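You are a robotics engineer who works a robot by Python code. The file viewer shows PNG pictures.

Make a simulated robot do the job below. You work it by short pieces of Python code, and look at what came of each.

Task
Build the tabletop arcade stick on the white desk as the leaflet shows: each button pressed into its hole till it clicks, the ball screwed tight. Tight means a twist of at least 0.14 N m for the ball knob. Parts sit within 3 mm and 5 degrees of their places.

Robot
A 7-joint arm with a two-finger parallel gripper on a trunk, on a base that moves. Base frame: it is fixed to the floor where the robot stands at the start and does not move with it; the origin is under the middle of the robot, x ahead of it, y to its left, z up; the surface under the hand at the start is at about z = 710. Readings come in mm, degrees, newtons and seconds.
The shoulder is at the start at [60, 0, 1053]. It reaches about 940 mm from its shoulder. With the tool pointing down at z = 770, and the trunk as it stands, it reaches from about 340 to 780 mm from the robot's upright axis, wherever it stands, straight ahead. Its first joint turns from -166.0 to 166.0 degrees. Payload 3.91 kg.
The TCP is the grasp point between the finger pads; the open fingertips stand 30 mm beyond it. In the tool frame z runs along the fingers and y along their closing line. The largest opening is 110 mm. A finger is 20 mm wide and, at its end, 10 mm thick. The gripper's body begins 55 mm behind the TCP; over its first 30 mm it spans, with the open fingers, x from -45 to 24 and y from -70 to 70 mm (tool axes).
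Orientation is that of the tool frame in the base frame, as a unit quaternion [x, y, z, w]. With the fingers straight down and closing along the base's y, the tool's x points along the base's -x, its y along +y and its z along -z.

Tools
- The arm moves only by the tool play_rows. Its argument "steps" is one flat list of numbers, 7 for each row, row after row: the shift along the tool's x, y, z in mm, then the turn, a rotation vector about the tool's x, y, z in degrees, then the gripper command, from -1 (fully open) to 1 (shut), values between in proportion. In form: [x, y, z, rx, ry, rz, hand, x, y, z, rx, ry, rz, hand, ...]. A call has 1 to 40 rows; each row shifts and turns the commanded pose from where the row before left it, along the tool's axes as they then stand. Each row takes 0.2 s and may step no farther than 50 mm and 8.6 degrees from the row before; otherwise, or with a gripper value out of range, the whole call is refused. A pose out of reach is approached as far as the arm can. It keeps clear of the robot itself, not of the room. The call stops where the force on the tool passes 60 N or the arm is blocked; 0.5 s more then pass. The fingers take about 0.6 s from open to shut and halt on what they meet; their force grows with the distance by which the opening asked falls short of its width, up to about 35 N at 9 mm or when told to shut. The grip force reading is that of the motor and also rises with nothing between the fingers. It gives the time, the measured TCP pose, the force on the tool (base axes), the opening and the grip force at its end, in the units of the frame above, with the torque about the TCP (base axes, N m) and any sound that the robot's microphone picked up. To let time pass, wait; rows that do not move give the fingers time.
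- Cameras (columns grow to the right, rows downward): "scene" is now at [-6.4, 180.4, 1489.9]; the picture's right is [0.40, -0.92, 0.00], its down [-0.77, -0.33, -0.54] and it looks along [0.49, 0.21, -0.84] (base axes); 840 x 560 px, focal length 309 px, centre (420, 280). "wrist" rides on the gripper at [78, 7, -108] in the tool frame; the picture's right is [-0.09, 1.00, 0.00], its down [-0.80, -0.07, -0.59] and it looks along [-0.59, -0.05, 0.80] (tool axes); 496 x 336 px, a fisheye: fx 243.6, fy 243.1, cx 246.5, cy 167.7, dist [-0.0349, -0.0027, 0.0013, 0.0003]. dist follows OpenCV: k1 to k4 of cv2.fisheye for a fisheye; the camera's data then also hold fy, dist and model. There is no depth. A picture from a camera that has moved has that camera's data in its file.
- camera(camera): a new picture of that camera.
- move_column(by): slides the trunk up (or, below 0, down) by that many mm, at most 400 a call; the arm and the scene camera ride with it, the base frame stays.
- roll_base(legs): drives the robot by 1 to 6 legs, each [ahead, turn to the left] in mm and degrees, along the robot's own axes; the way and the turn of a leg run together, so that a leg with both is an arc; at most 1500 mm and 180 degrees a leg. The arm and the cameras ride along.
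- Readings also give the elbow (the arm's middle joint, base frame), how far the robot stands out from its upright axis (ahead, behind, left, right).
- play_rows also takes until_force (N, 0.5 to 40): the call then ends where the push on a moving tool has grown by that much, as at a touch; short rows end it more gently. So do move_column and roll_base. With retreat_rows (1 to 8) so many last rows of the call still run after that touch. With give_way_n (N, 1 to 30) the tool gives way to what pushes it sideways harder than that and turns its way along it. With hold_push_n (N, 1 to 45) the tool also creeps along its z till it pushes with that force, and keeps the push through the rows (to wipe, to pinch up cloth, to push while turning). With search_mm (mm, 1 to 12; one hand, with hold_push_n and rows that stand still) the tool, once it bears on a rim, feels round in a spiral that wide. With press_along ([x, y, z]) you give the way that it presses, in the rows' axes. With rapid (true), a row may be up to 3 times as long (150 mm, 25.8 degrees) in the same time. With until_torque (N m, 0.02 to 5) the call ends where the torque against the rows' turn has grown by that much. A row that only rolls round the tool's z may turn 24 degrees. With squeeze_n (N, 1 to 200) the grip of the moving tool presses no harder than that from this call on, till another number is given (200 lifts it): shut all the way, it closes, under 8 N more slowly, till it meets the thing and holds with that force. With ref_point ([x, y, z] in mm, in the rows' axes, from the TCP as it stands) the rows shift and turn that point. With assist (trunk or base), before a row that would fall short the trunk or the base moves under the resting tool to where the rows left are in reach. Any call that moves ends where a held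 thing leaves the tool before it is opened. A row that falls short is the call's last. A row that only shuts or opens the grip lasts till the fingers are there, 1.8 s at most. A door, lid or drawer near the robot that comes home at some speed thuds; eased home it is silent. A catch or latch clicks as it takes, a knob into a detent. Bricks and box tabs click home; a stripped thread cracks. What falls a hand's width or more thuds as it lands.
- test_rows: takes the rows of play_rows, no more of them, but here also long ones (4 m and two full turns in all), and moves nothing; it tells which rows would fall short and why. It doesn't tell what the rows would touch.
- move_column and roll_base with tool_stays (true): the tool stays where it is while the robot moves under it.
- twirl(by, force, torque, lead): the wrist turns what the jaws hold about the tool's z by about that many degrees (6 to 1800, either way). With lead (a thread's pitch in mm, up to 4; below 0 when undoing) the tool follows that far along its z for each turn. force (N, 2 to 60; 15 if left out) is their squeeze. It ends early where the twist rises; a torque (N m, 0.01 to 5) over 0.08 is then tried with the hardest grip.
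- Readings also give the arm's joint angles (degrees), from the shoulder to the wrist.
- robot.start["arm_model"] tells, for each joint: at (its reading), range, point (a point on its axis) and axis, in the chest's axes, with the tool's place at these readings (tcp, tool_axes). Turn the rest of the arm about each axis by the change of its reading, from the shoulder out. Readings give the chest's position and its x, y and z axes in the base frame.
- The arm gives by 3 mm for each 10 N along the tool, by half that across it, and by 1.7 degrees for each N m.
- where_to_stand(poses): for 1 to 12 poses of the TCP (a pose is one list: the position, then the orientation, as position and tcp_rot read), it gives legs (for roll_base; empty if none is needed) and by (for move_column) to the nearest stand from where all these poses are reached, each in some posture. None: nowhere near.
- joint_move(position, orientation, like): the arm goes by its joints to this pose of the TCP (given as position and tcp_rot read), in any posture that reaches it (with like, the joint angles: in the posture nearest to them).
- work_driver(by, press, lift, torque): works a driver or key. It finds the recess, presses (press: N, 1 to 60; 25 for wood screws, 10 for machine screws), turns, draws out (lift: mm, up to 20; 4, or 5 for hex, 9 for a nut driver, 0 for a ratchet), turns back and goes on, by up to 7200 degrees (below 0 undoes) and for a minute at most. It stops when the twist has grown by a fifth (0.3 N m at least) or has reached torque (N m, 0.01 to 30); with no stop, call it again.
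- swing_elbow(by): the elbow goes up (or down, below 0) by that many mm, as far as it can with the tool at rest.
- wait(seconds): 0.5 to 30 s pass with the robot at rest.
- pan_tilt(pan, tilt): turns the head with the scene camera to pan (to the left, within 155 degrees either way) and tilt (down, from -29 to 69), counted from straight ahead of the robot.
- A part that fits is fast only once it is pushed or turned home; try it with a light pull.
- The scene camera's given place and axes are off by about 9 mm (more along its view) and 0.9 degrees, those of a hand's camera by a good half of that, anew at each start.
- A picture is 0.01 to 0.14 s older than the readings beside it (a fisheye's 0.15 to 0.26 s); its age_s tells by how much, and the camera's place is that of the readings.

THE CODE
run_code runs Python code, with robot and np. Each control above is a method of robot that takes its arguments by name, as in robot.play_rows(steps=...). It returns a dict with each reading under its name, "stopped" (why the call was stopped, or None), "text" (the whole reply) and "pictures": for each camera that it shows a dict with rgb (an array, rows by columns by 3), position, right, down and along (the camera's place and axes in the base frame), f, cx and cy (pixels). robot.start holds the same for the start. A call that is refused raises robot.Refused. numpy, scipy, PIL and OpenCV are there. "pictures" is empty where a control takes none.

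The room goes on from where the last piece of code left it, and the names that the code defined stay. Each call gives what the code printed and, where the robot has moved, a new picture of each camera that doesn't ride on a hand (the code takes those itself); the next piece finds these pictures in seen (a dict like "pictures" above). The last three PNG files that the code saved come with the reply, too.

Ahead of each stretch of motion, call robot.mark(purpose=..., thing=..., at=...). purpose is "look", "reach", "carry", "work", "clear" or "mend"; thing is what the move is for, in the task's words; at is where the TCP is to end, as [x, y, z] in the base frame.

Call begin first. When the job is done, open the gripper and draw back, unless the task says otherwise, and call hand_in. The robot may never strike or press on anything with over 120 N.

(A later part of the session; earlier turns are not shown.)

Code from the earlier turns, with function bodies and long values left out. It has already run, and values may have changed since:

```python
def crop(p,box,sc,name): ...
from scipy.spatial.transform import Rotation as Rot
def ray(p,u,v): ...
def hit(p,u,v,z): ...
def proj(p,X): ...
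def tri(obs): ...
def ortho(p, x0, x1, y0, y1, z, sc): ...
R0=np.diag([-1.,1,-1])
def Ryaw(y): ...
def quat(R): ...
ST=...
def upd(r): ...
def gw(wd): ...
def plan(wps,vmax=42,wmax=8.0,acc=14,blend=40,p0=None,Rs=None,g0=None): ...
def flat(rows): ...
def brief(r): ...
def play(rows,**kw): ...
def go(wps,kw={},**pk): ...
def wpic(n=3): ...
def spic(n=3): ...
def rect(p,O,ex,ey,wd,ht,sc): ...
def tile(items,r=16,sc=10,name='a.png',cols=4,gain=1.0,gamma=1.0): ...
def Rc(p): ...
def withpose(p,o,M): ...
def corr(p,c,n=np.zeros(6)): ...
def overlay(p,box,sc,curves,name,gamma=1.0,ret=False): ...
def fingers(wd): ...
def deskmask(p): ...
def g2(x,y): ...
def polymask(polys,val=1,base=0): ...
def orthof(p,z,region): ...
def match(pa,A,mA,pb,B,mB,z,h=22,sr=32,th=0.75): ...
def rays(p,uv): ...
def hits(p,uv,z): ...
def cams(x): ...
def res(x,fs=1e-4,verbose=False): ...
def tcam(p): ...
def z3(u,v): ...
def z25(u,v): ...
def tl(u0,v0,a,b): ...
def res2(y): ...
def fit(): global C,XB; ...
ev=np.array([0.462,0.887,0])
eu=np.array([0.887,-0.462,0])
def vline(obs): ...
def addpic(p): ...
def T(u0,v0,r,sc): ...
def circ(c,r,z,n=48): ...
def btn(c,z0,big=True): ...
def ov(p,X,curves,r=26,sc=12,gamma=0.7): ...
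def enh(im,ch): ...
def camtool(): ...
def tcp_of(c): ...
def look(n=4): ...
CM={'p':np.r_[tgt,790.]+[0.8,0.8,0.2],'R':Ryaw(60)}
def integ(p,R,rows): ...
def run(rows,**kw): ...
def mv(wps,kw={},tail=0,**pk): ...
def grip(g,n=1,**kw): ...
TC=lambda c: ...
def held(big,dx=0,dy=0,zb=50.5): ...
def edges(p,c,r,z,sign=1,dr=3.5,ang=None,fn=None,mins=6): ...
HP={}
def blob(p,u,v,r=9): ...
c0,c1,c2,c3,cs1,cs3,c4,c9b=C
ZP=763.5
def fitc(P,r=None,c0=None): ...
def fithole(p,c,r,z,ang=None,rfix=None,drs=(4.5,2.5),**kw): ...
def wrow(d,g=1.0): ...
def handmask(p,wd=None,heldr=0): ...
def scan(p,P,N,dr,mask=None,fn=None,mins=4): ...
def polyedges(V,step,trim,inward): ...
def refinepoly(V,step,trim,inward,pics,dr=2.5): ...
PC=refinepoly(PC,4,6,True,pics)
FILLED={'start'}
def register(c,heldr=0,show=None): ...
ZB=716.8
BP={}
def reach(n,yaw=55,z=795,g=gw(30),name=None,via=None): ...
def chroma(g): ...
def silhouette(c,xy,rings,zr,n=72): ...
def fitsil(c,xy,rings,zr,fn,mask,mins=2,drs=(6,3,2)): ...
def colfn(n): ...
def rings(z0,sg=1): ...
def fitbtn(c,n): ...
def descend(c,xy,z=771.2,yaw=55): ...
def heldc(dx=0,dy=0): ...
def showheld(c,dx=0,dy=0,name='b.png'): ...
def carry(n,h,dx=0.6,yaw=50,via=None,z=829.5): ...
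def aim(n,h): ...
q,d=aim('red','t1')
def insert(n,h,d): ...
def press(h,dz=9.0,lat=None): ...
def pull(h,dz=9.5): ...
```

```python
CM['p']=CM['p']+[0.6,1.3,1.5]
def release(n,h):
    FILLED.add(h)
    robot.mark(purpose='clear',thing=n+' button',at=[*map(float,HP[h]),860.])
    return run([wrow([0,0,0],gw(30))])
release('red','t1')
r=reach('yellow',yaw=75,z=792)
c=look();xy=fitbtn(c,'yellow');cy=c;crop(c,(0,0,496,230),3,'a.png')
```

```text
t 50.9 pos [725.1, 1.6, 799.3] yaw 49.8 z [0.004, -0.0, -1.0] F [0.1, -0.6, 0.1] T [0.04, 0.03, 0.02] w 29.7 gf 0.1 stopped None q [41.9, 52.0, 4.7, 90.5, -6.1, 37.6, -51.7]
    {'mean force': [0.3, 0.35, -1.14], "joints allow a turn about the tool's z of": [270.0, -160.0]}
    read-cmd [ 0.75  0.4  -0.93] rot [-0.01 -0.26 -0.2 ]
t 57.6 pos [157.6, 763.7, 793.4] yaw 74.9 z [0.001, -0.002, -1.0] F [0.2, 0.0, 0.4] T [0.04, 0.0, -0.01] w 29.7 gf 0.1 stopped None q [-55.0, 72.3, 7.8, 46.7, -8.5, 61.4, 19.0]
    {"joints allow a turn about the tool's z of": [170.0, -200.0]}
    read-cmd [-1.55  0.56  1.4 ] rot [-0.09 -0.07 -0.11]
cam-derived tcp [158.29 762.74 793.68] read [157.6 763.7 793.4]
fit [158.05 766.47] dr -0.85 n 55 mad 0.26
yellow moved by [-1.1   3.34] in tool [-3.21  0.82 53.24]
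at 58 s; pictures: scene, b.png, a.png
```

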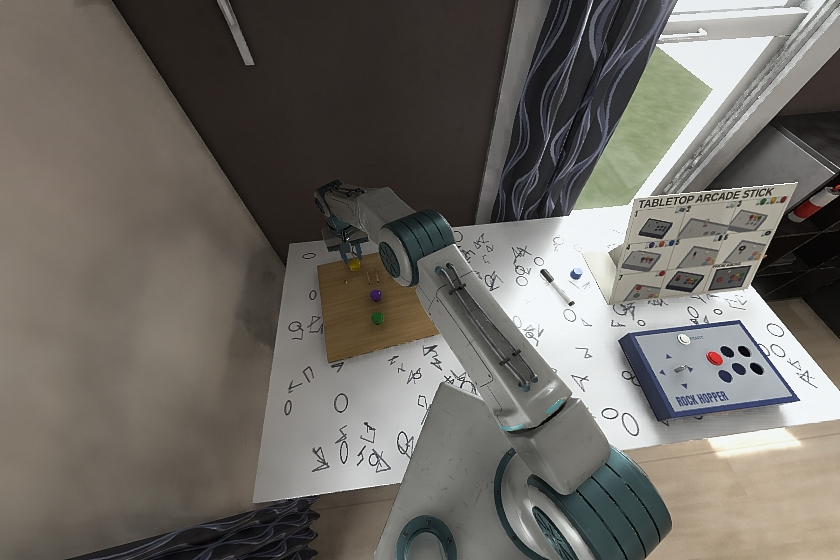

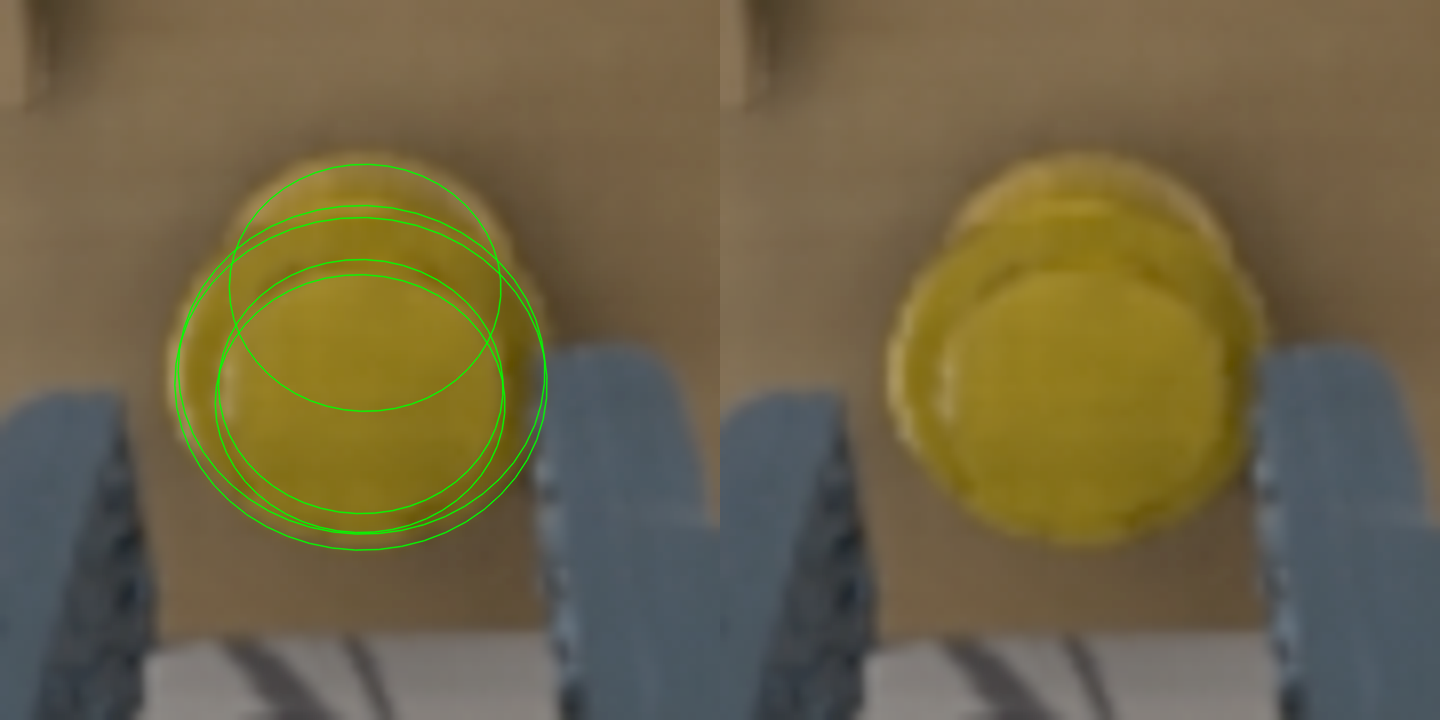

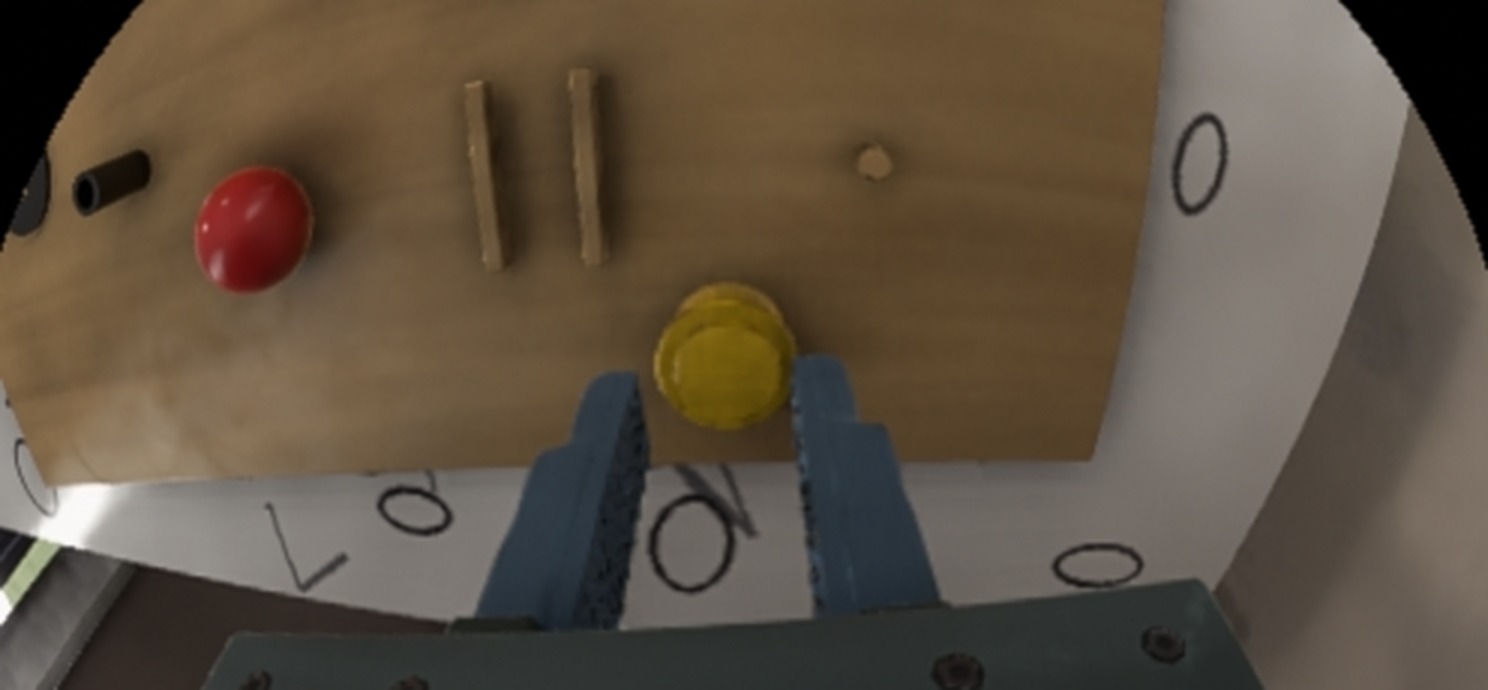

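```python
def take(n,c,yaw):
    xy=BP[n]+(c['R']@[0.6,0,0])[:2]
    c=descend(c,xy,771.6,yaw);r=ST['last']
    x2=fitsil(c,BP[n],rings(ZB),ZB+22,colfn(n),handmask(c),drs=(3,2));off=c['R'].T@(np.r_[x2,ZB+24]-c['tcp']);print('in tool',off)
    ok=c['tcp'][2]<774.3 and abs(off[0])<3 and abs(off[1])<2 and np.abs(r['torque'][:2]).max()<0.09
    if not ok: showheld(c);raise RuntimeError('check the pose before closing')
    r=run([wrow([0,0,0.5 if r['ft_force'][2]>3 else (-0.6 if r['ft_force'][2]<1.2 else 0)],1),wrow([0,0,0],1)])
    c=look();showheld(c,name='a.png')
    if not 22<r['width']<24.5: raise RuntimeError('odd width')
take('yellow',c,75)
r=carry('yellow','t2',dx=0,z=826)
q,d=aim('yellow','t2')
```

```text
t 59.0 pos [157.3, 763.9, 772.6] yaw 74.9 z [0.0, 0.0, -1.0] F [-0.8, -0.2, 3.0] T [0.04, 0.03, -0.04] w 29.7 gf 0.3 stopped None q [-55.1, 75.0, 7.7, 44.5, -8.6, 60.8, 18.8]
    {"joints allow a turn about the tool's z of": [170.0, -200.0]}
    read-cmd [-1.79 -1.91  2.54] rot [-0.   -0.   -0.11]
cam-derived tcp [157.   763.11 772.31] read [157.3 763.9 772.6]
fit [156.21 765.38] dr -0.82 n 37 mad 0.21
in tool [-1.57  1.41 31.65]
t 59.8 pos [157.1, 764.1, 772.7] yaw 74.9 z [0.002, 0.001, -1.0] F [0.7, 0.5, 3.6] T [-0.03, 0.0, 0.02] w 22.8 gf 35.5 stopped None q [-55.1, 75.1, 7.8, 44.4, -8.6, 60.9, 18.8]
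    {'mean force': [-0.02, -0.2, 3.39], "joints allow a turn about the tool's z of": [170.0, -200.0]}
    read-cmd [-1.99 -1.71  2.64] rot [ 0.07 -0.09 -0.11]
cam-derived tcp [156.95 763.29 772.38] read [157.1 764.1 772.7]
t 66.4 pos [766.3, -7.9, 825.1] yaw 50.2 z [-0.002, -0.005, -1.0] F [0.2, 0.3, -0.2] T [0.0, 0.01, 0.0] w 22.9 gf 35.0 stopped None q [41.7, 54.1, 4.1, 79.7, -5.2, 46.3, -53.5]
    {"joints allow a turn about the tool's z of": [260.0, -150.0]}
    read-cmd [-0.74  1.15 -0.9 ] rot [-0.3   0.11  0.16]
cam-derived tcp [767.25  -9.33 826.69] read [766.3  -7.9 825.1]
register [-0.47 -1.48  1.41 -0.01 -0.1  -0.  ] n 227 mad 0.12 tcp [766.3  -10.09 827.3 ]
foot (array([-1.58, -0.17]), 0.06) 25 hole in tool [-1.6   0.36 63.79]
to go [-0.4   0.31 -8.2 ]
at 66 s; pictures: scene, a.png, b.png
```

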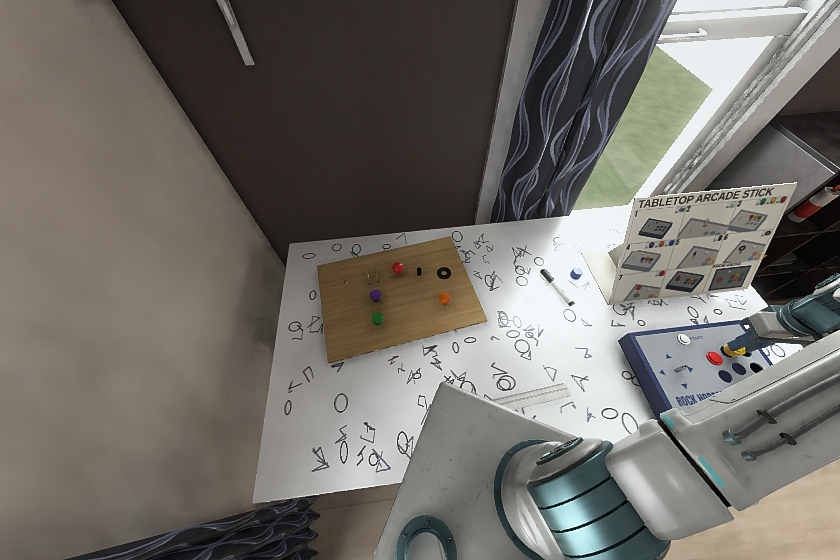

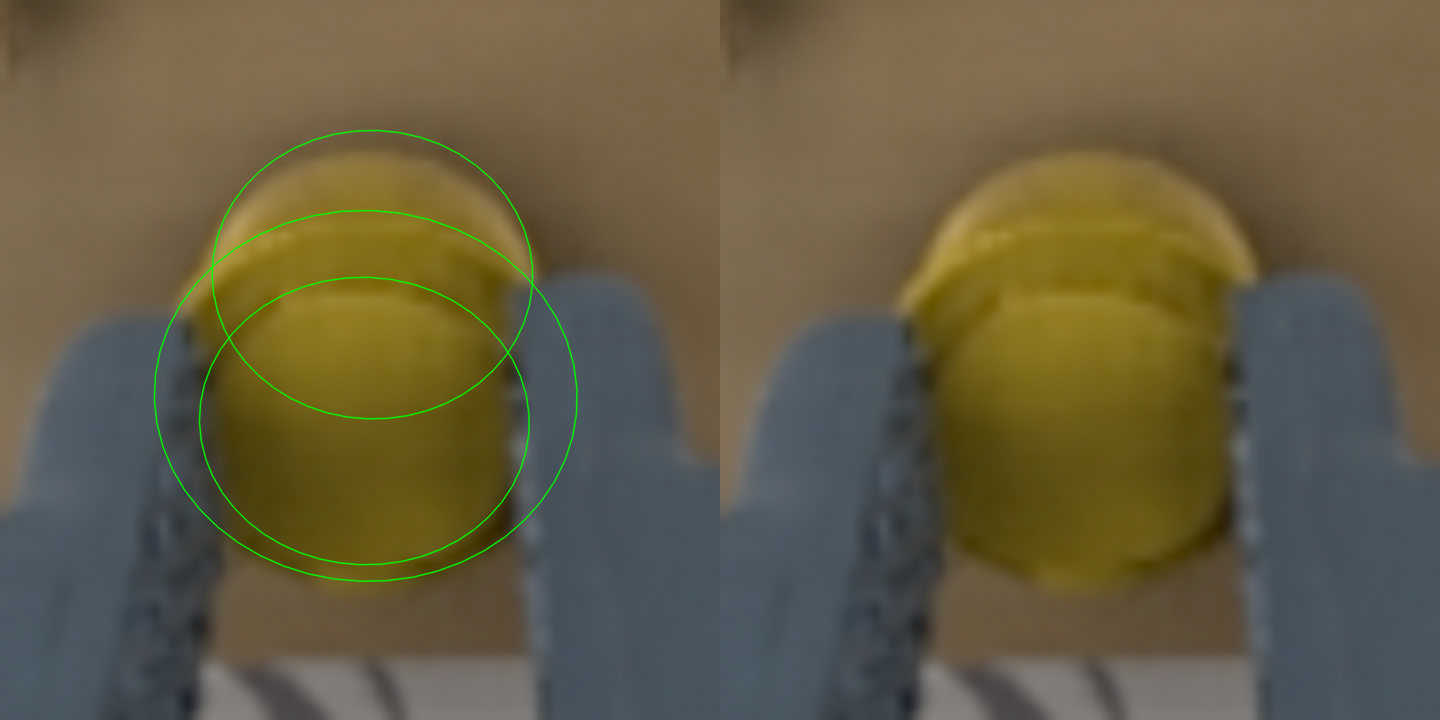

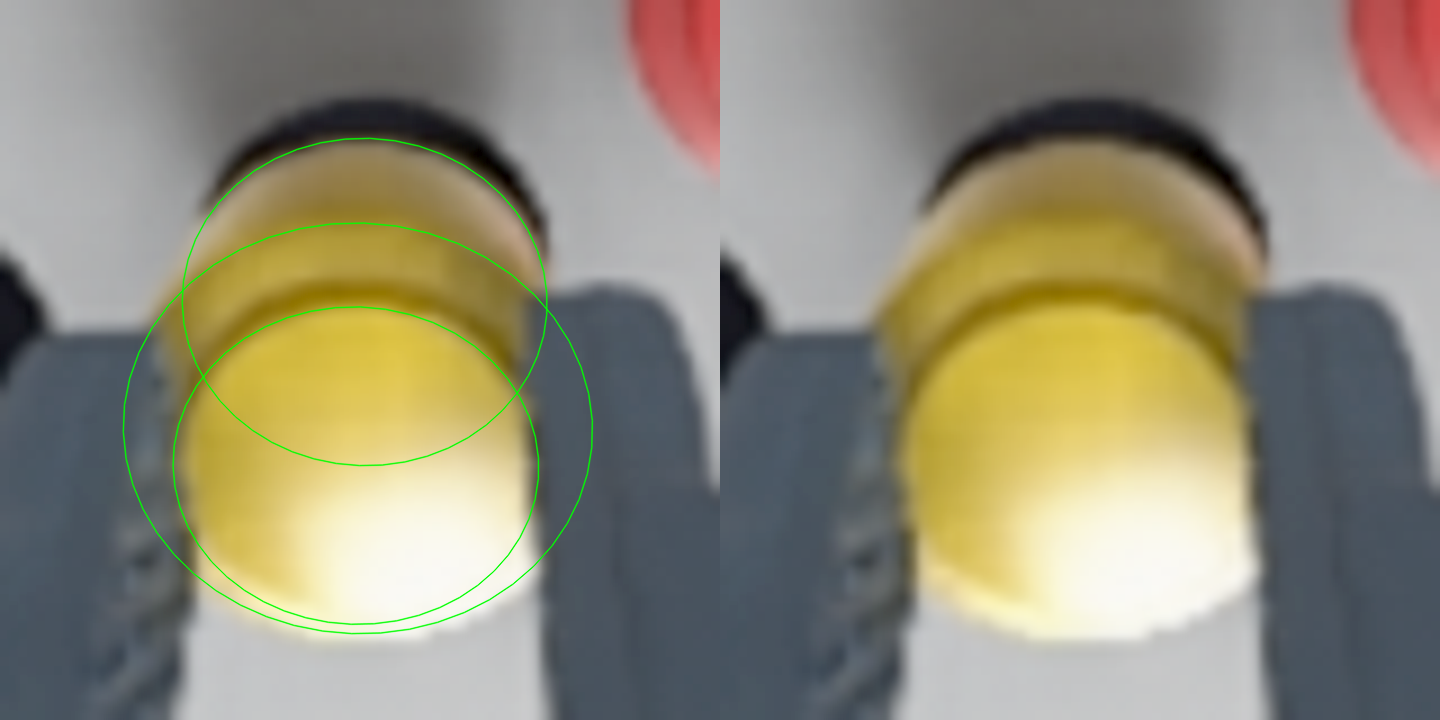

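```python
def seat(n,h,d):
    r,q=insert(n,h,d)
    if q['tcp'][2]>803.5: raise RuntimeError('not in the hole')
    r=press(h)
    if 'snap' not in str(r.get('heard')): raise RuntimeError('no snap')
    r,hz=pull(h,9.0)
    if hz[2]>35.8: raise RuntimeError('came up')
seat('yellow','t2',d)
```

```text
t 68.4 pos [767.2, -10.4, 799.7] yaw 50.2 z [-0.002, -0.005, -1.0] F [-0.6, 0.0, 0.8] T [0.03, -0.03, 0.02] w 22.8 gf 34.6 stopped None q [41.7, 56.9, 4.0, 79.1, -5.3, 44.2, -53.4]
    {"joints allow a turn about the tool's z of": [260.0, -150.0]}
    read-cmd [ 0.56 -1.66  0.9 ] rot [-0.3   0.11  0.16]
cam-derived tcp [766.93 -10.62 799.73] read [767.2 -10.4 799.7]
register [-0.75  0.44  0.44 -0.04 -0.07 -0.01] n 205 mad 0.1 tcp [766.31 -10.07 800.15]
hole in tool [-1.41  0.24 36.65]
t 69.5 pos [767.0, -9.9, 799.1] yaw 50.2 z [-0.001, -0.003, -1.0] F [-1.5, 2.6, 17.2] T [0.08, 0.12, -0.01] w 22.8 gf 35.3 stopped None q [41.8, 57.3, 4.2, 78.7, -5.2, 44.3, -53.5]
    {"joints allow a turn about the tool's z of": [260.0, -150.0], 'heard': 'snap'}
    read-cmd [ 0.45 -1.16  9.3 ] rot [-0.15  0.06  0.16]
cam-derived tcp [766.64  -9.12 798.99] read [767.   -9.9 799.1]
register [-0.45 -0.25 -0.4   0.01 -0.06 -0.02] n 206 mad 0.1 tcp [766.37  -9.75 798.64]
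hole in tool [-1.02  0.01 35.14] HEARD snap
t 70.5 pos [767.1, -9.8, 799.1] yaw 50.2 z [-0.002, -0.001, -1.0] F [1.7, 1.7, -1.1] T [0.07, -0.07, 0.01] w 22.8 gf 35.0 stopped None q [41.8, 57.0, 4.2, 79.1, -5.2, 44.2, -53.5]
    {"joints allow a turn about the tool's z of": [260.0, -150.0]}
    read-cmd [ 0.55 -1.06  0.3 ] rot [-0.05  0.1   0.16]
cam-derived tcp [766.7   -9.01 799.02] read [767.1  -9.8 799.1]
register [-0.49 -0.35 -0.45 -0.02 -0.08 -0.02] n 206 mad 0.1 tcp [766.41  -9.76 798.61]
pull [1.7, 1.7, -1.1] hole in tool [-1.    0.02 35.11]
at 71 s; pictures: scene, b.png
```

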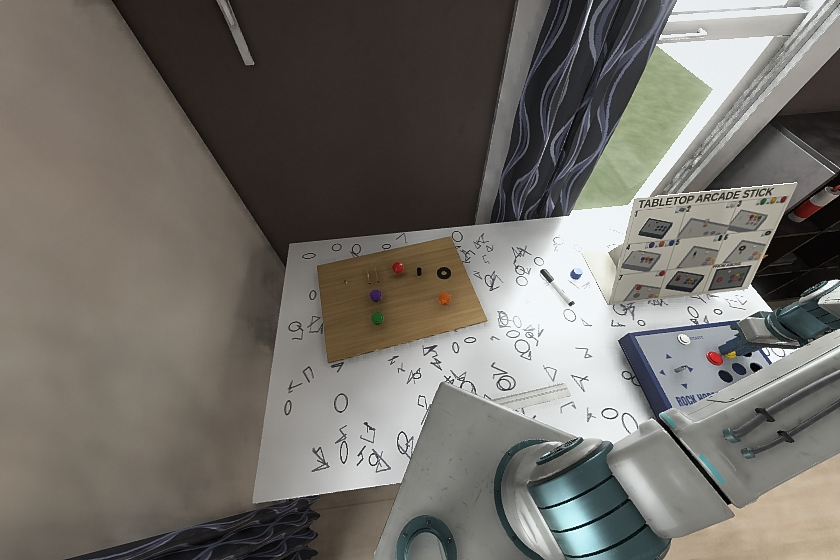

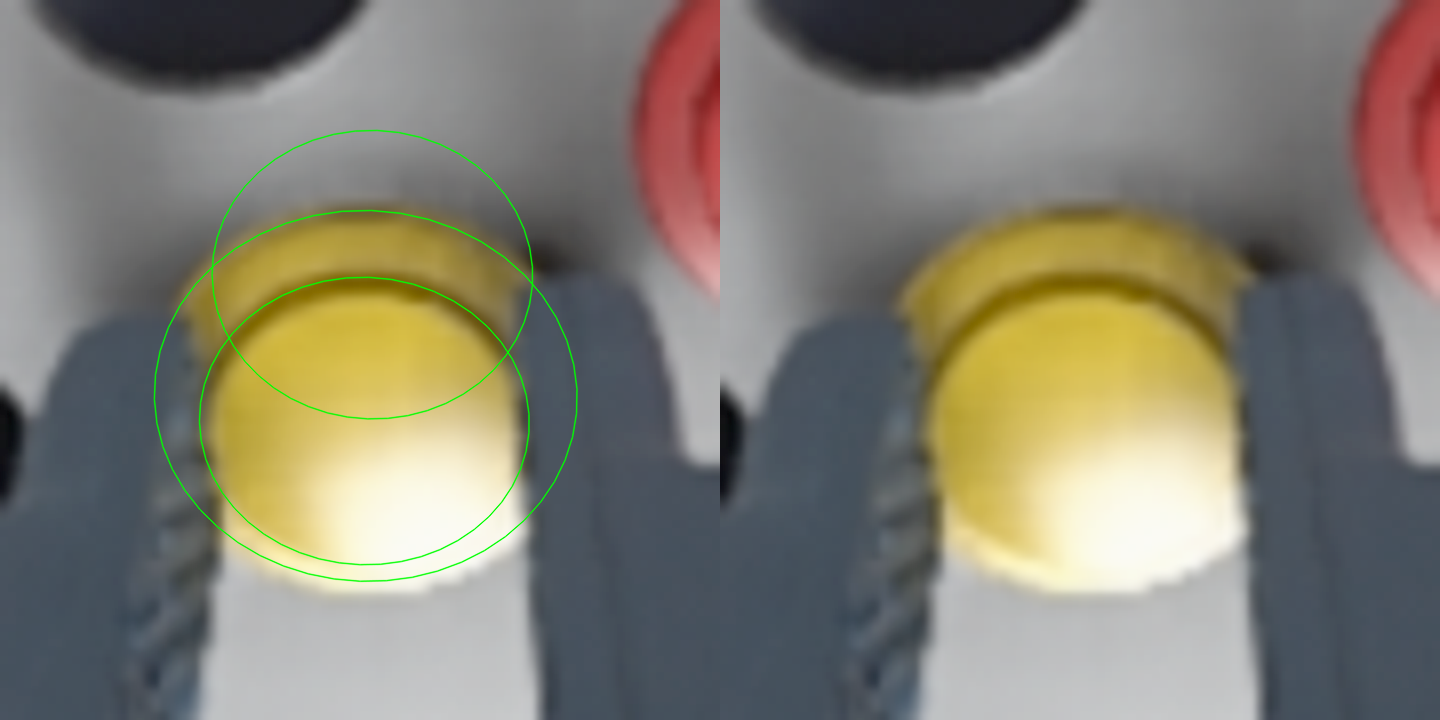

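```python
release('yellow','t2')
BP['green']=BP['green']+[-1,1.5]
r=reach('green',yaw=70,z=791)
c=look();xy=fitbtn(c,'green');cg=c;crop(c,(0,0,496,230),3,'a.png')
```

```text
t 71.1 pos [766.0, -12.2, 799.6] yaw 50.2 z [-0.002, -0.001, -1.0] F [0.4, -0.1, 0.6] T [-0.01, -0.03, -0.04] w 30.0 gf 0.2 stopped None q [41.9, 56.8, 4.2, 79.2, -5.2, 44.2, -53.6]
    {'mean force': [0.68, 0.88, -0.67], "joints allow a turn about the tool's z of": [260.0, -150.0]}
    read-cmd [-0.55 -3.46  0.8 ] rot [-0.05  0.1   0.16]
t 77.1 pos [122.8, 567.7, 792.5] yaw 69.8 z [-0.006, -0.002, -1.0] F [0.0, -0.2, -0.5] T [0.01, -0.03, -0.02] w 30.0 gf 0.1 stopped None q [-59.0, 46.9, 3.7, 104.2, -4.9, 29.0, 28.3]
    {"joints allow a turn about the tool's z of": [200.0, -250.0]}
    read-cmd [-0.28 -0.64  1.5 ] rot [-0.1   0.35 -0.2 ]
cam-derived tcp [122.41 567.88 793.07] read [122.8 567.7 792.5]
fit [122.96 567.63] dr -0.85 n 55 mad 0.19
green moved by [-0.12 -0.71] in tool [-0.2  -0.72 52.48]
at 77 s; pictures: scene, b.png, a.png
```

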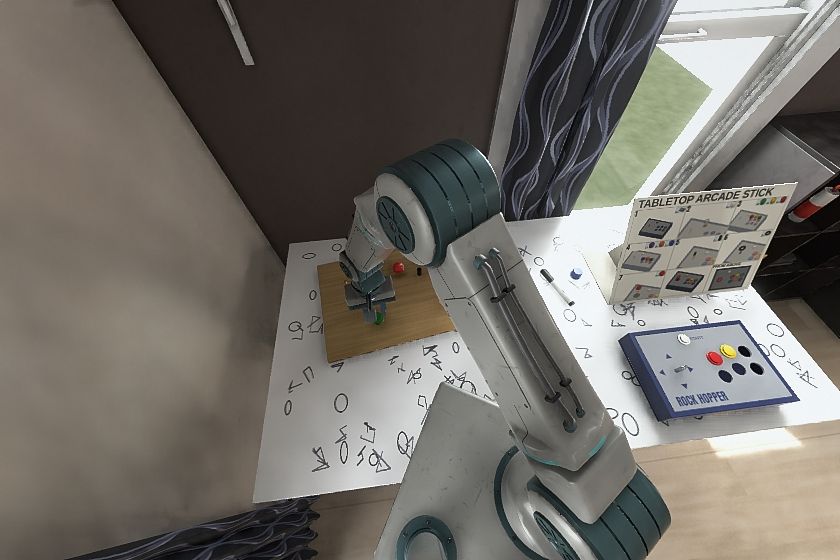

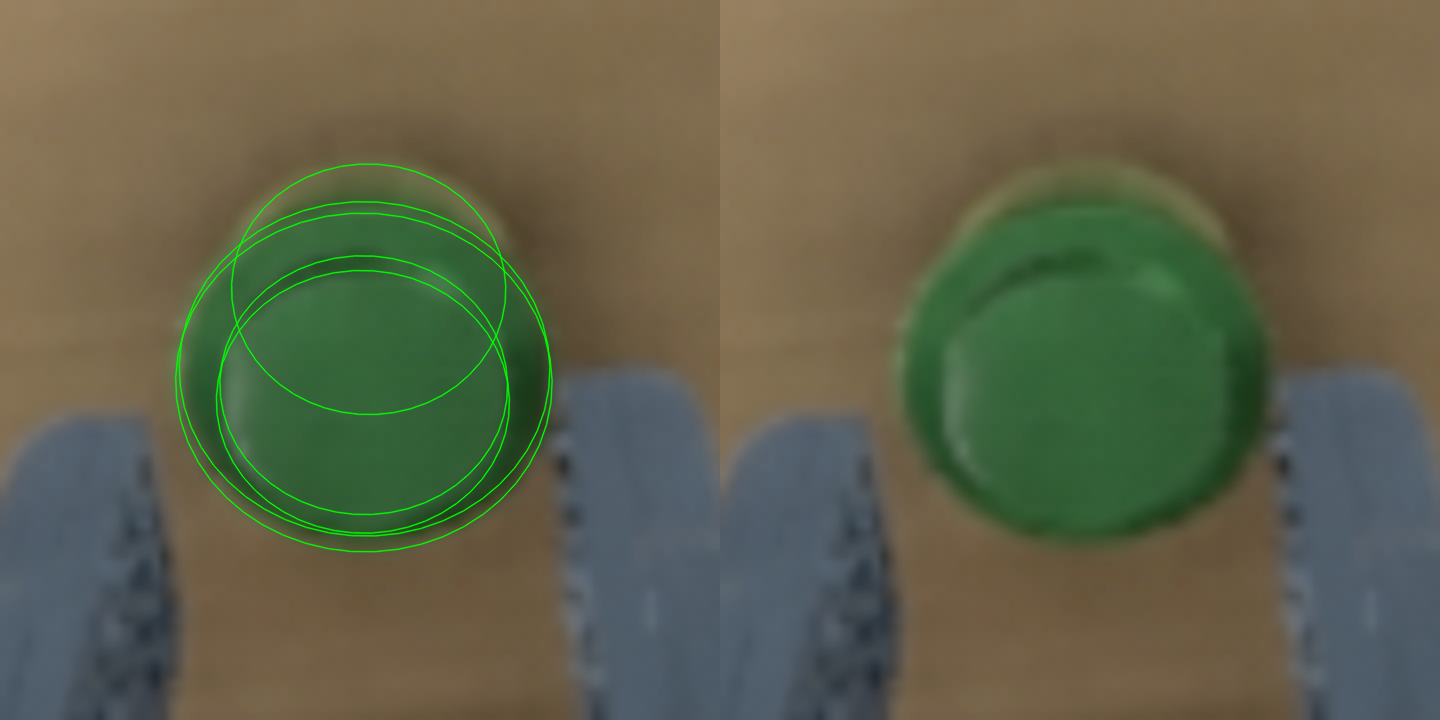

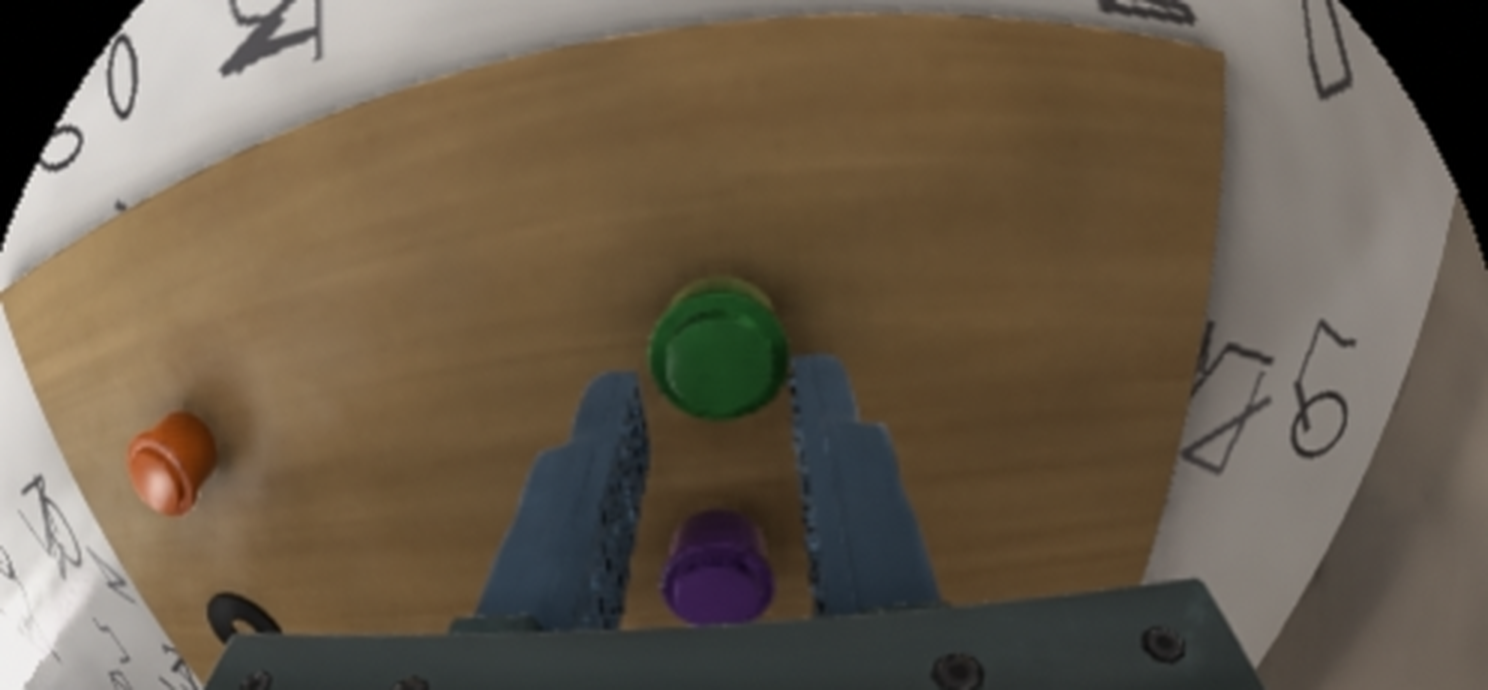

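```python
take('green',c,70)
r=carry('green','t3',dx=0.3,z=826)
q,d=aim('green','t3')
```

```text
t 78.5 pos [123.6, 566.5, 773.2] yaw 69.8 z [-0.006, 0.001, -1.0] F [0.4, 0.4, 2.8] T [0.03, -0.07, 0.0] w 29.9 gf 0.2 stopped None q [-59.2, 49.3, 3.5, 104.0, -5.0, 26.8, 28.4]
    {"joints allow a turn about the tool's z of": [200.0, -250.0]}
    read-cmd [ 0.37 -1.11  3.39] rot [ 0.06  0.32 -0.2 ]
cam-derived tcp [123.42 566.81 772.05] read [123.6 566.5 773.2]
fit [122.69 568.17] dr -0.61 n 37 mad 0.14
in tool [-1.2   1.12 31.83]
t 79.3 pos [123.6, 566.5, 773.3] yaw 69.9 z [0.0, 0.003, -1.0] F [0.6, 0.7, 3.5] T [0.01, -0.1, 0.0] w 22.9 gf 35.2 stopped None q [-59.4, 49.2, 3.2, 104.1, -5.1, 26.6, 28.6]
    {'mean force': [0.76, 0.17, 3.19], "joints allow a turn about the tool's z of": [200.0, -250.0]}
    read-cmd [ 0.37 -1.11  3.49] rot [ 0.16 -0.03 -0.11]
cam-derived tcp [122.39 566.78 773.51] read [123.6 566.5 773.3]
t 85.6 pos [804.3, -32.4, 825.1] yaw 50.2 z [-0.005, -0.004, -1.0] F [0.2, 0.0, 0.0] T [0.0, 0.01, -0.01] w 22.9 gf 35.2 stopped None q [43.2, 60.0, 4.4, 67.0, -5.0, 53.5, -55.7]
    {"joints allow a turn about the tool's z of": [260.0, -140.0]}
    read-cmd [ 1.81 -0.38 -0.9 ] rot [-0.25  0.26  0.16]
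cam-derived tcp [804.33 -31.76 826.11] read [804.3 -32.4 825.1]
register [-0.68 -0.59  0.56  0.01 -0.09 -0.01] n 197 mad 0.11 tcp [803.63 -32.66 826.17]
foot (array([-1.53, -0.14]), 0.07) 25 hole in tool [ 0.21  1.24 62.67]
to go [-2.21 -0.48 -7.06]
at 86 s; pictures: scene, a.png, b.png
```

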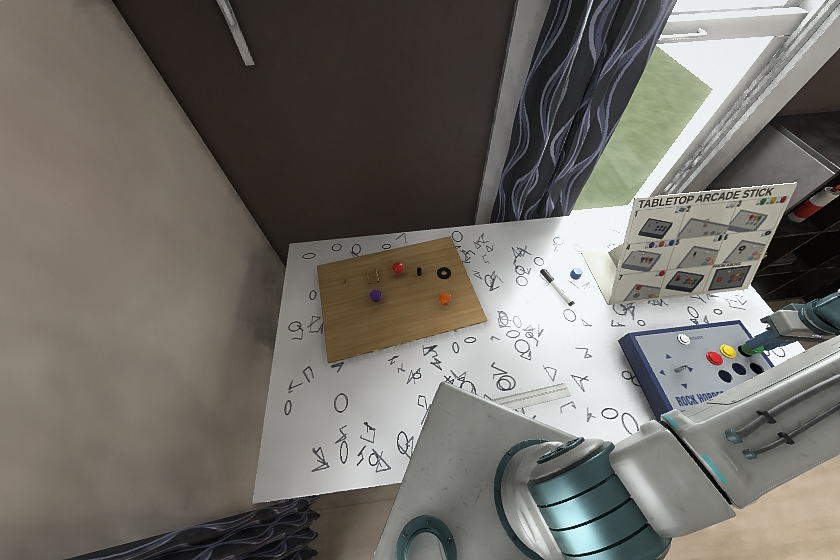

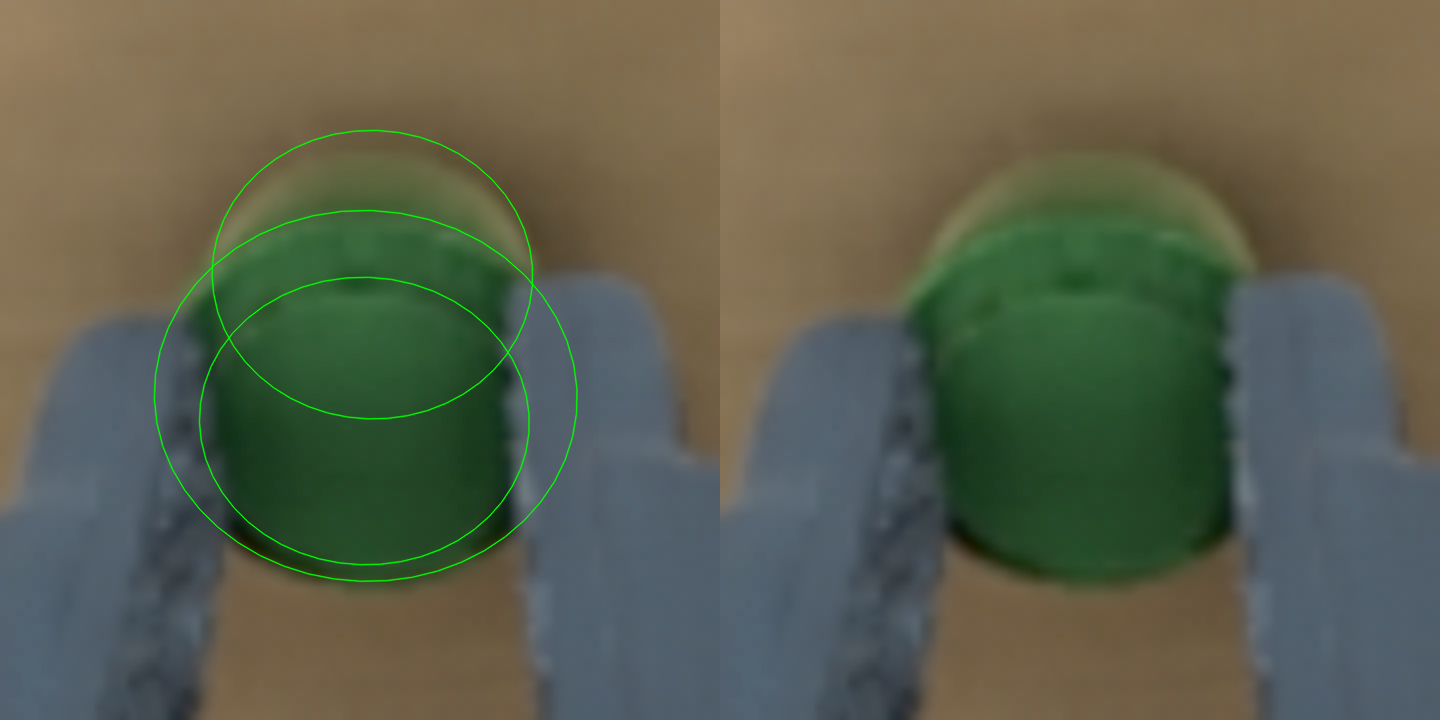

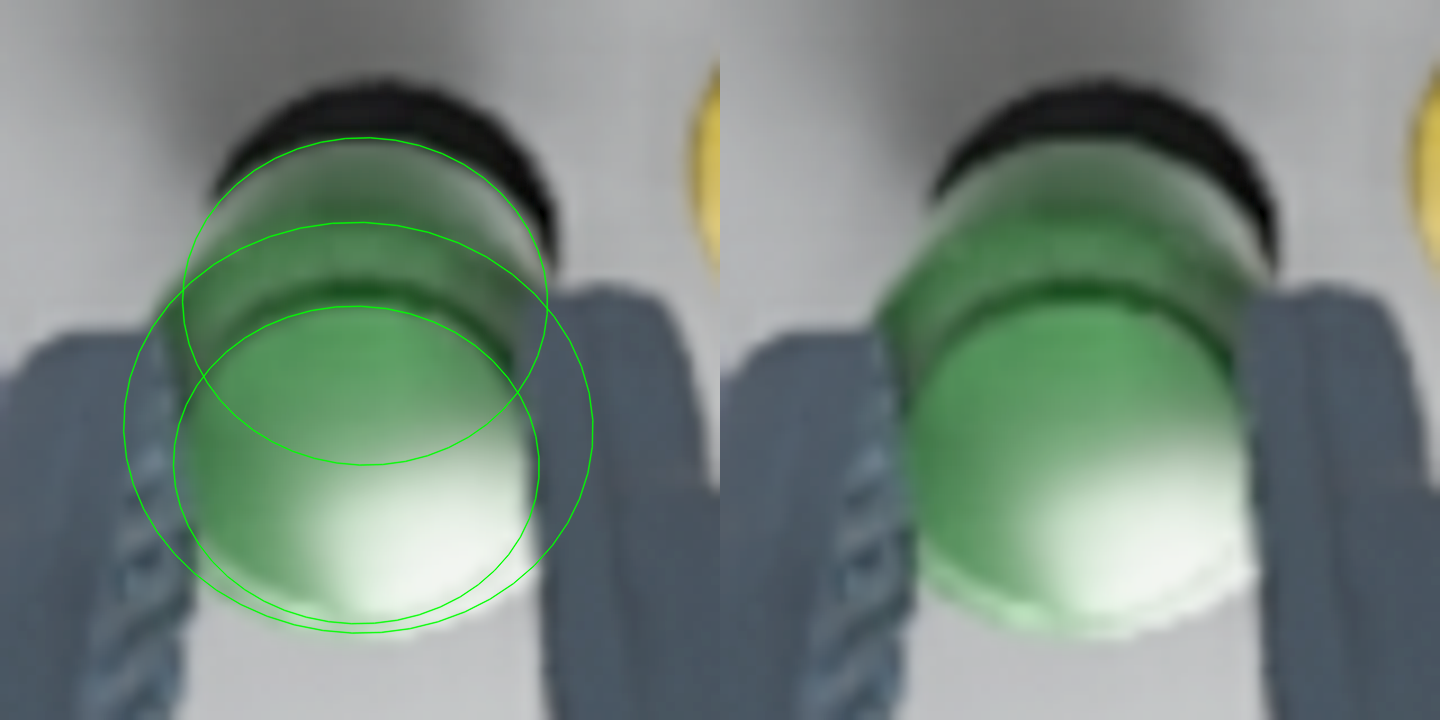

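```python
def seat(n,h,d):
    r,q=insert(n,h,d)
    if q['tcp'][2]>803.5: raise RuntimeError('not in the hole')
    r=press(h)
    if 'snap' not in str(r.get('heard')): raise RuntimeError('no snap')
    r,hz=pull(h,9.7)
    if hz[2]>35.8: raise RuntimeError('came up')
seat('green','t3',d)
```

```text
t 87.6 pos [802.1, -31.4, 799.6] yaw 50.1 z [-0.005, -0.004, -1.0] F [1.3, -0.7, 1.4] T [-0.02, -0.07, -0.01] w 22.9 gf 34.8 stopped None q [43.2, 62.1, 4.3, 67.5, -5.2, 50.7, -55.6]
    {"joints allow a turn about the tool's z of": [260.0, -140.0]}
    read-cmd [ 1.81  1.1  -0.34] rot [-0.25  0.26  0.05]
cam-derived tcp [802.82 -31.96 798.55] read [802.1 -31.4 799.6]
register [-1.5  -1.12  3.16 -0.01 -0.09  0.05] n 178 mad 0.12 tcp [800.96 -32.8  802.23]
hole in tool [-1.45 -0.64 38.73]
t 88.7 pos [802.2, -32.0, 799.5] yaw 50.2 z [0.0, 0.0, -1.0] F [-1.2, 1.2, 14.1] T [-0.02, 0.03, -0.04] w 22.9 gf 35.2 stopped None q [43.3, 62.5, 4.4, 66.9, -5.2, 50.8, -55.7]
    {"joints allow a turn about the tool's z of": [260.0, -140.0], 'heard': 'snap'}
    read-cmd [1.72 0.61 8.56] rot [0.   0.   0.16]
cam-derived tcp [802.74 -32.57 798.11] read [802.2 -32.  799.5]
register [-0.95 -0.62 -0.08 -0.06 -0.09  0.  ] n 175 mad 0.11 tcp [801.53 -32.91 798.73]
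hole in tool [-1.03 -0.13 35.23] HEARD snap
t 89.6 pos [802.3, -31.9, 799.5] yaw 50.3 z [-0.003, -0.004, -1.0] F [-0.5, 0.1, -4.6] T [-0.03, -0.1, 0.01] w 22.9 gf 34.6 stopped None q [43.2, 62.2, 4.3, 67.4, -5.2, 50.7, -55.6]
    {"joints allow a turn about the tool's z of": [260.0, -140.0]}
    read-cmd [ 1.82  0.71 -1.14] rot [-0.2   0.16  0.31]
cam-derived tcp [802.76 -32.52 798.14] read [802.3 -31.9 799.5]
register [-0.91 -0.63 -0.12 -0.03 -0.1  -0.07] n 175 mad 0.11 tcp [801.63 -32.84 798.7 ]
pull [-0.5, 0.1, -4.6] hole in tool [-1.01 -0.11 35.2 ]
at 90 s; pictures: scene, b.png
```

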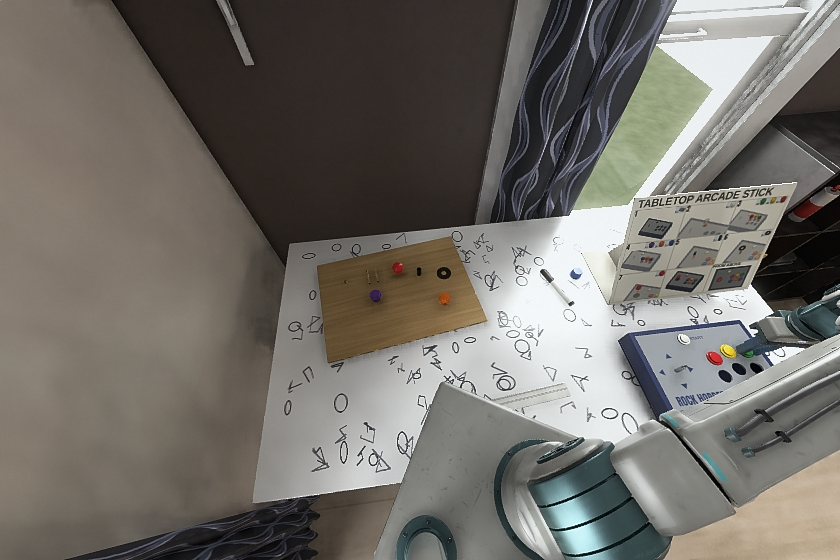

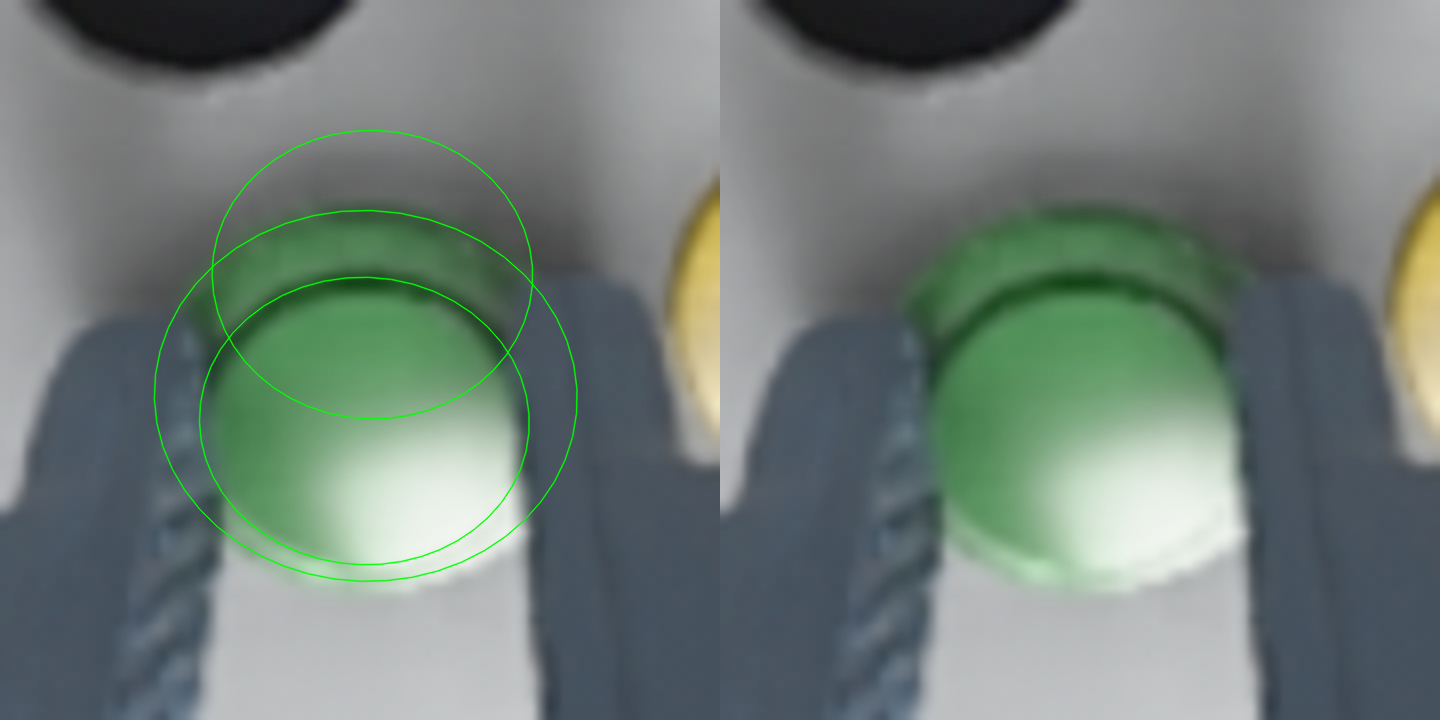

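```python
ZD=708.4
def Rt(psi,tau): return Rot.from_euler('z',psi,degrees=True).as_matrix()@Rot.from_euler('y',-tau,degrees=True).as_matrix()@R0
bl=tri([(c2,*tl(211,176,150,208)),(c3,*tl(44,101,449,187))])[0];print('blue top',bl,bl@eu,bl@ev)
LBL=hit(cs1,490.5,243.5,ZD);LBR=hit(cs1,569,187,ZD);Lback=hit(cs1,451,212,ZD);le=(LBR-LBL)/np.linalg.norm(LBR-LBL)
D=ray(cs1,468,151);o=cs1['position'];LTL=o+D*((LBL-o)@le/(D@le));print(LBL,LBR,LTL,Lback,LBL@eu,Lback@eu)
pen=[hit(c2,*z3(583,373),ZD+8),hit(c2,*z3(785,478),ZD+8)];print('pen',pen)
from scipy.spatial import cKDTree
def grid(o,a,b,st=6):
    na=max(2,int(np.linalg.norm(a)/st)+1);nb=max(2,int(np.linalg.norm(b)/st)+1)
    return (o+np.linspace(0,1,na)[:,None,None]*a+np.linspace(0,1,nb)[None,:,None]*b).reshape(-1,3)
def boxpts(lo,hi,st=8):
    lo=np.array(lo,float);d=np.diag(np.array(hi,float)-lo);return np.vstack([grid(lo+k*d[i],d[(i+1)%3],d[(i+2)%3],st) for i in range(3) for k in (0,1)])
cc=PC.mean(0);CO=np.c_[cc+(PC-cc)*1.09,np.full(4,ZP+1)]
OBS={'leaflet':np.vstack([grid(LBL,LBR-LBL,LTL-LBL),grid(LBL+[0,0,3],LBR-LBL,Lback-LBL),grid(Lback,LBR-LBL,LBL+0.7*(LTL-LBL)-Lback)]),
 'pen':grid(pen[0]+[0,0,9],pen[1]-pen[0],np.array([0,0,-9.])),'case':np.vstack([grid(CO[0]-[0,0,k],CO[1]-CO[0],CO[3]-CO[0],3 if k==0 else 8) for k in (0,15,30,45)]),'shaft':grid(np.array([623.5,33,ZP]),np.array([0,0,37.]),np.array([1,0,0.]),3),
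 'buttons':np.vstack([circ(HP[n],r_,ZP+h_) for n in ('start','t1','t2','t3') for r_,h_ in((16.5,3.5),(12.5,8),(6,8))])}
KD={k:cKDTree(v) for k,v in OBS.items()}
def handpts(wd):
    P=[boxpts([-45,-70,-135],[26,70,-55]),boxpts([55,-10,-140],[105,32,-88]),boxpts([-50,-55,-255],[50,55,-135],14)]
    for sg in (1,-1):
        P+=[boxpts([-10,wd/2,0],[10,wd/2+10,31.6],3)*[1,sg,1],boxpts([-11,wd/2,-55],[11,wd/2+18,8],6)*[1,sg,1]]
    return np.vstack(P)
def clearance(rows,p=None,R=None,wd=46,extra=None):
    p=CM['p'] if p is None else p;R=CM['R'] if R is None else R;Hh=handpts(wd);out={k:1e9 for k in KD};out['desk']=1e9
    if extra is not None: Hh=np.vstack([Hh,extra])
    for w_ in rows:
        p,R=integ(p,R,[w_]);X=p+Hh@R.T
        for k,t in KD.items(): out[k]=min(out[k],t.query(X,distance_upper_bound=150)[0].min())
        out['desk']=min(out['desk'],X[:,2].min()-ZD)
    return {k:round(float(v),1) for k,v in out.items()}
def planref(ref,wps,p0=None,Rs=None,**pk):
    """like plan, but the waypoints are those of a point that rides with the tool; gives TCP rows"""
    p0=CM['p'] if p0 is None else p0;Rs=CM['R'] if Rs is None else Rs;ref=np.array(ref,float)
    rows=plan(wps,p0=p0+Rs@ref,Rs=Rs,**pk)
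    for w_ in rows: w_[:3]+=ref-Rot.from_rotvec(np.radians(w_[3:6])).apply(ref)
    return rows
g1=np.array([0,0,24.6]);R1=Rt(-45,45);G1=np.r_[bl[:2],ZD+21.5]
p=CM['p']+CM['R']@g1
pre=G1-42*R1[:,2]+[0,0,6]
rowsA=planref(g1,[(p+[0,0,70],None,gw(30)),([575,210,850],Rt(-5,18),gw(46)),(pre+[-28,0,50],Rt(-42,42),None),(pre,R1,None)],blend=[40,110,40],acc=11,g0=gw(30),vmax=40,wmax=7.5)
print(len(rowsA),clearance(rowsA),robot.test_rows(steps=flat(rowsA))['text'])
# the whole sequence in long rows
MID=np.array([490,245,ZD+15.5])
seq=[(p+[0,0,70],CM['R']),([575,210,850],Rt(-5,18)),(pre+[-28,0,50],Rt(-42,42)),(G1,R1),(G1+[-15,15,70],R1),((G1+MID)/2+[-20,10,80],Rt(-58,10)),(MID+[0,0,40],Rt(-70,-40)),(MID,Rt(-70,-45)),(MID,Rt(-70,0)),(MID,Rt(-70,45)),(MID+[0,0,110],Rt(-70,35)),([600,100,850],Rt(-90,0)),([*HP['b1'],830],Rt(-110,-45)),([*HP['b1'],775],Rt(-110,-45))]
rows=[];pp,Rp=CM['p'],CM['R']
for P_,R_ in seq:
    t=np.array(P_)-R_@g1;rows.append([*(Rp.T@(t-pp)),*np.degrees(Rot.from_matrix(Rp.T@R_).as_rotvec()),0]);pp,Rp=t,R_
print(robot.test_rows(steps=flat(rows)))
```

```text
blue top [689.62 359.85 733.83] 445.43592664026204 637.7932090015437
[690.57 235.65 708.4 ] [1066.08   40.63  708.4 ] [758.72 366.89 969.48] [777.16 403.78 708.4 ] 503.66243987883763 502.7980414533709
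pen [array([600.75, 296.76, 716.4 ]), array([617.21, 431.1 , 716.4 ])]
21 {'leaflet': 66.0, 'pen': 45.0, 'case': 10.0, 'shaft': 76.7, 'buttons': 3.1, 'desk': 45.2} every row is in reach
{'stopped': None, 'text': 'every row is in reach', 'every row is in reach': '', 'pictures': {}}
at 90 s; pictures: scene
```

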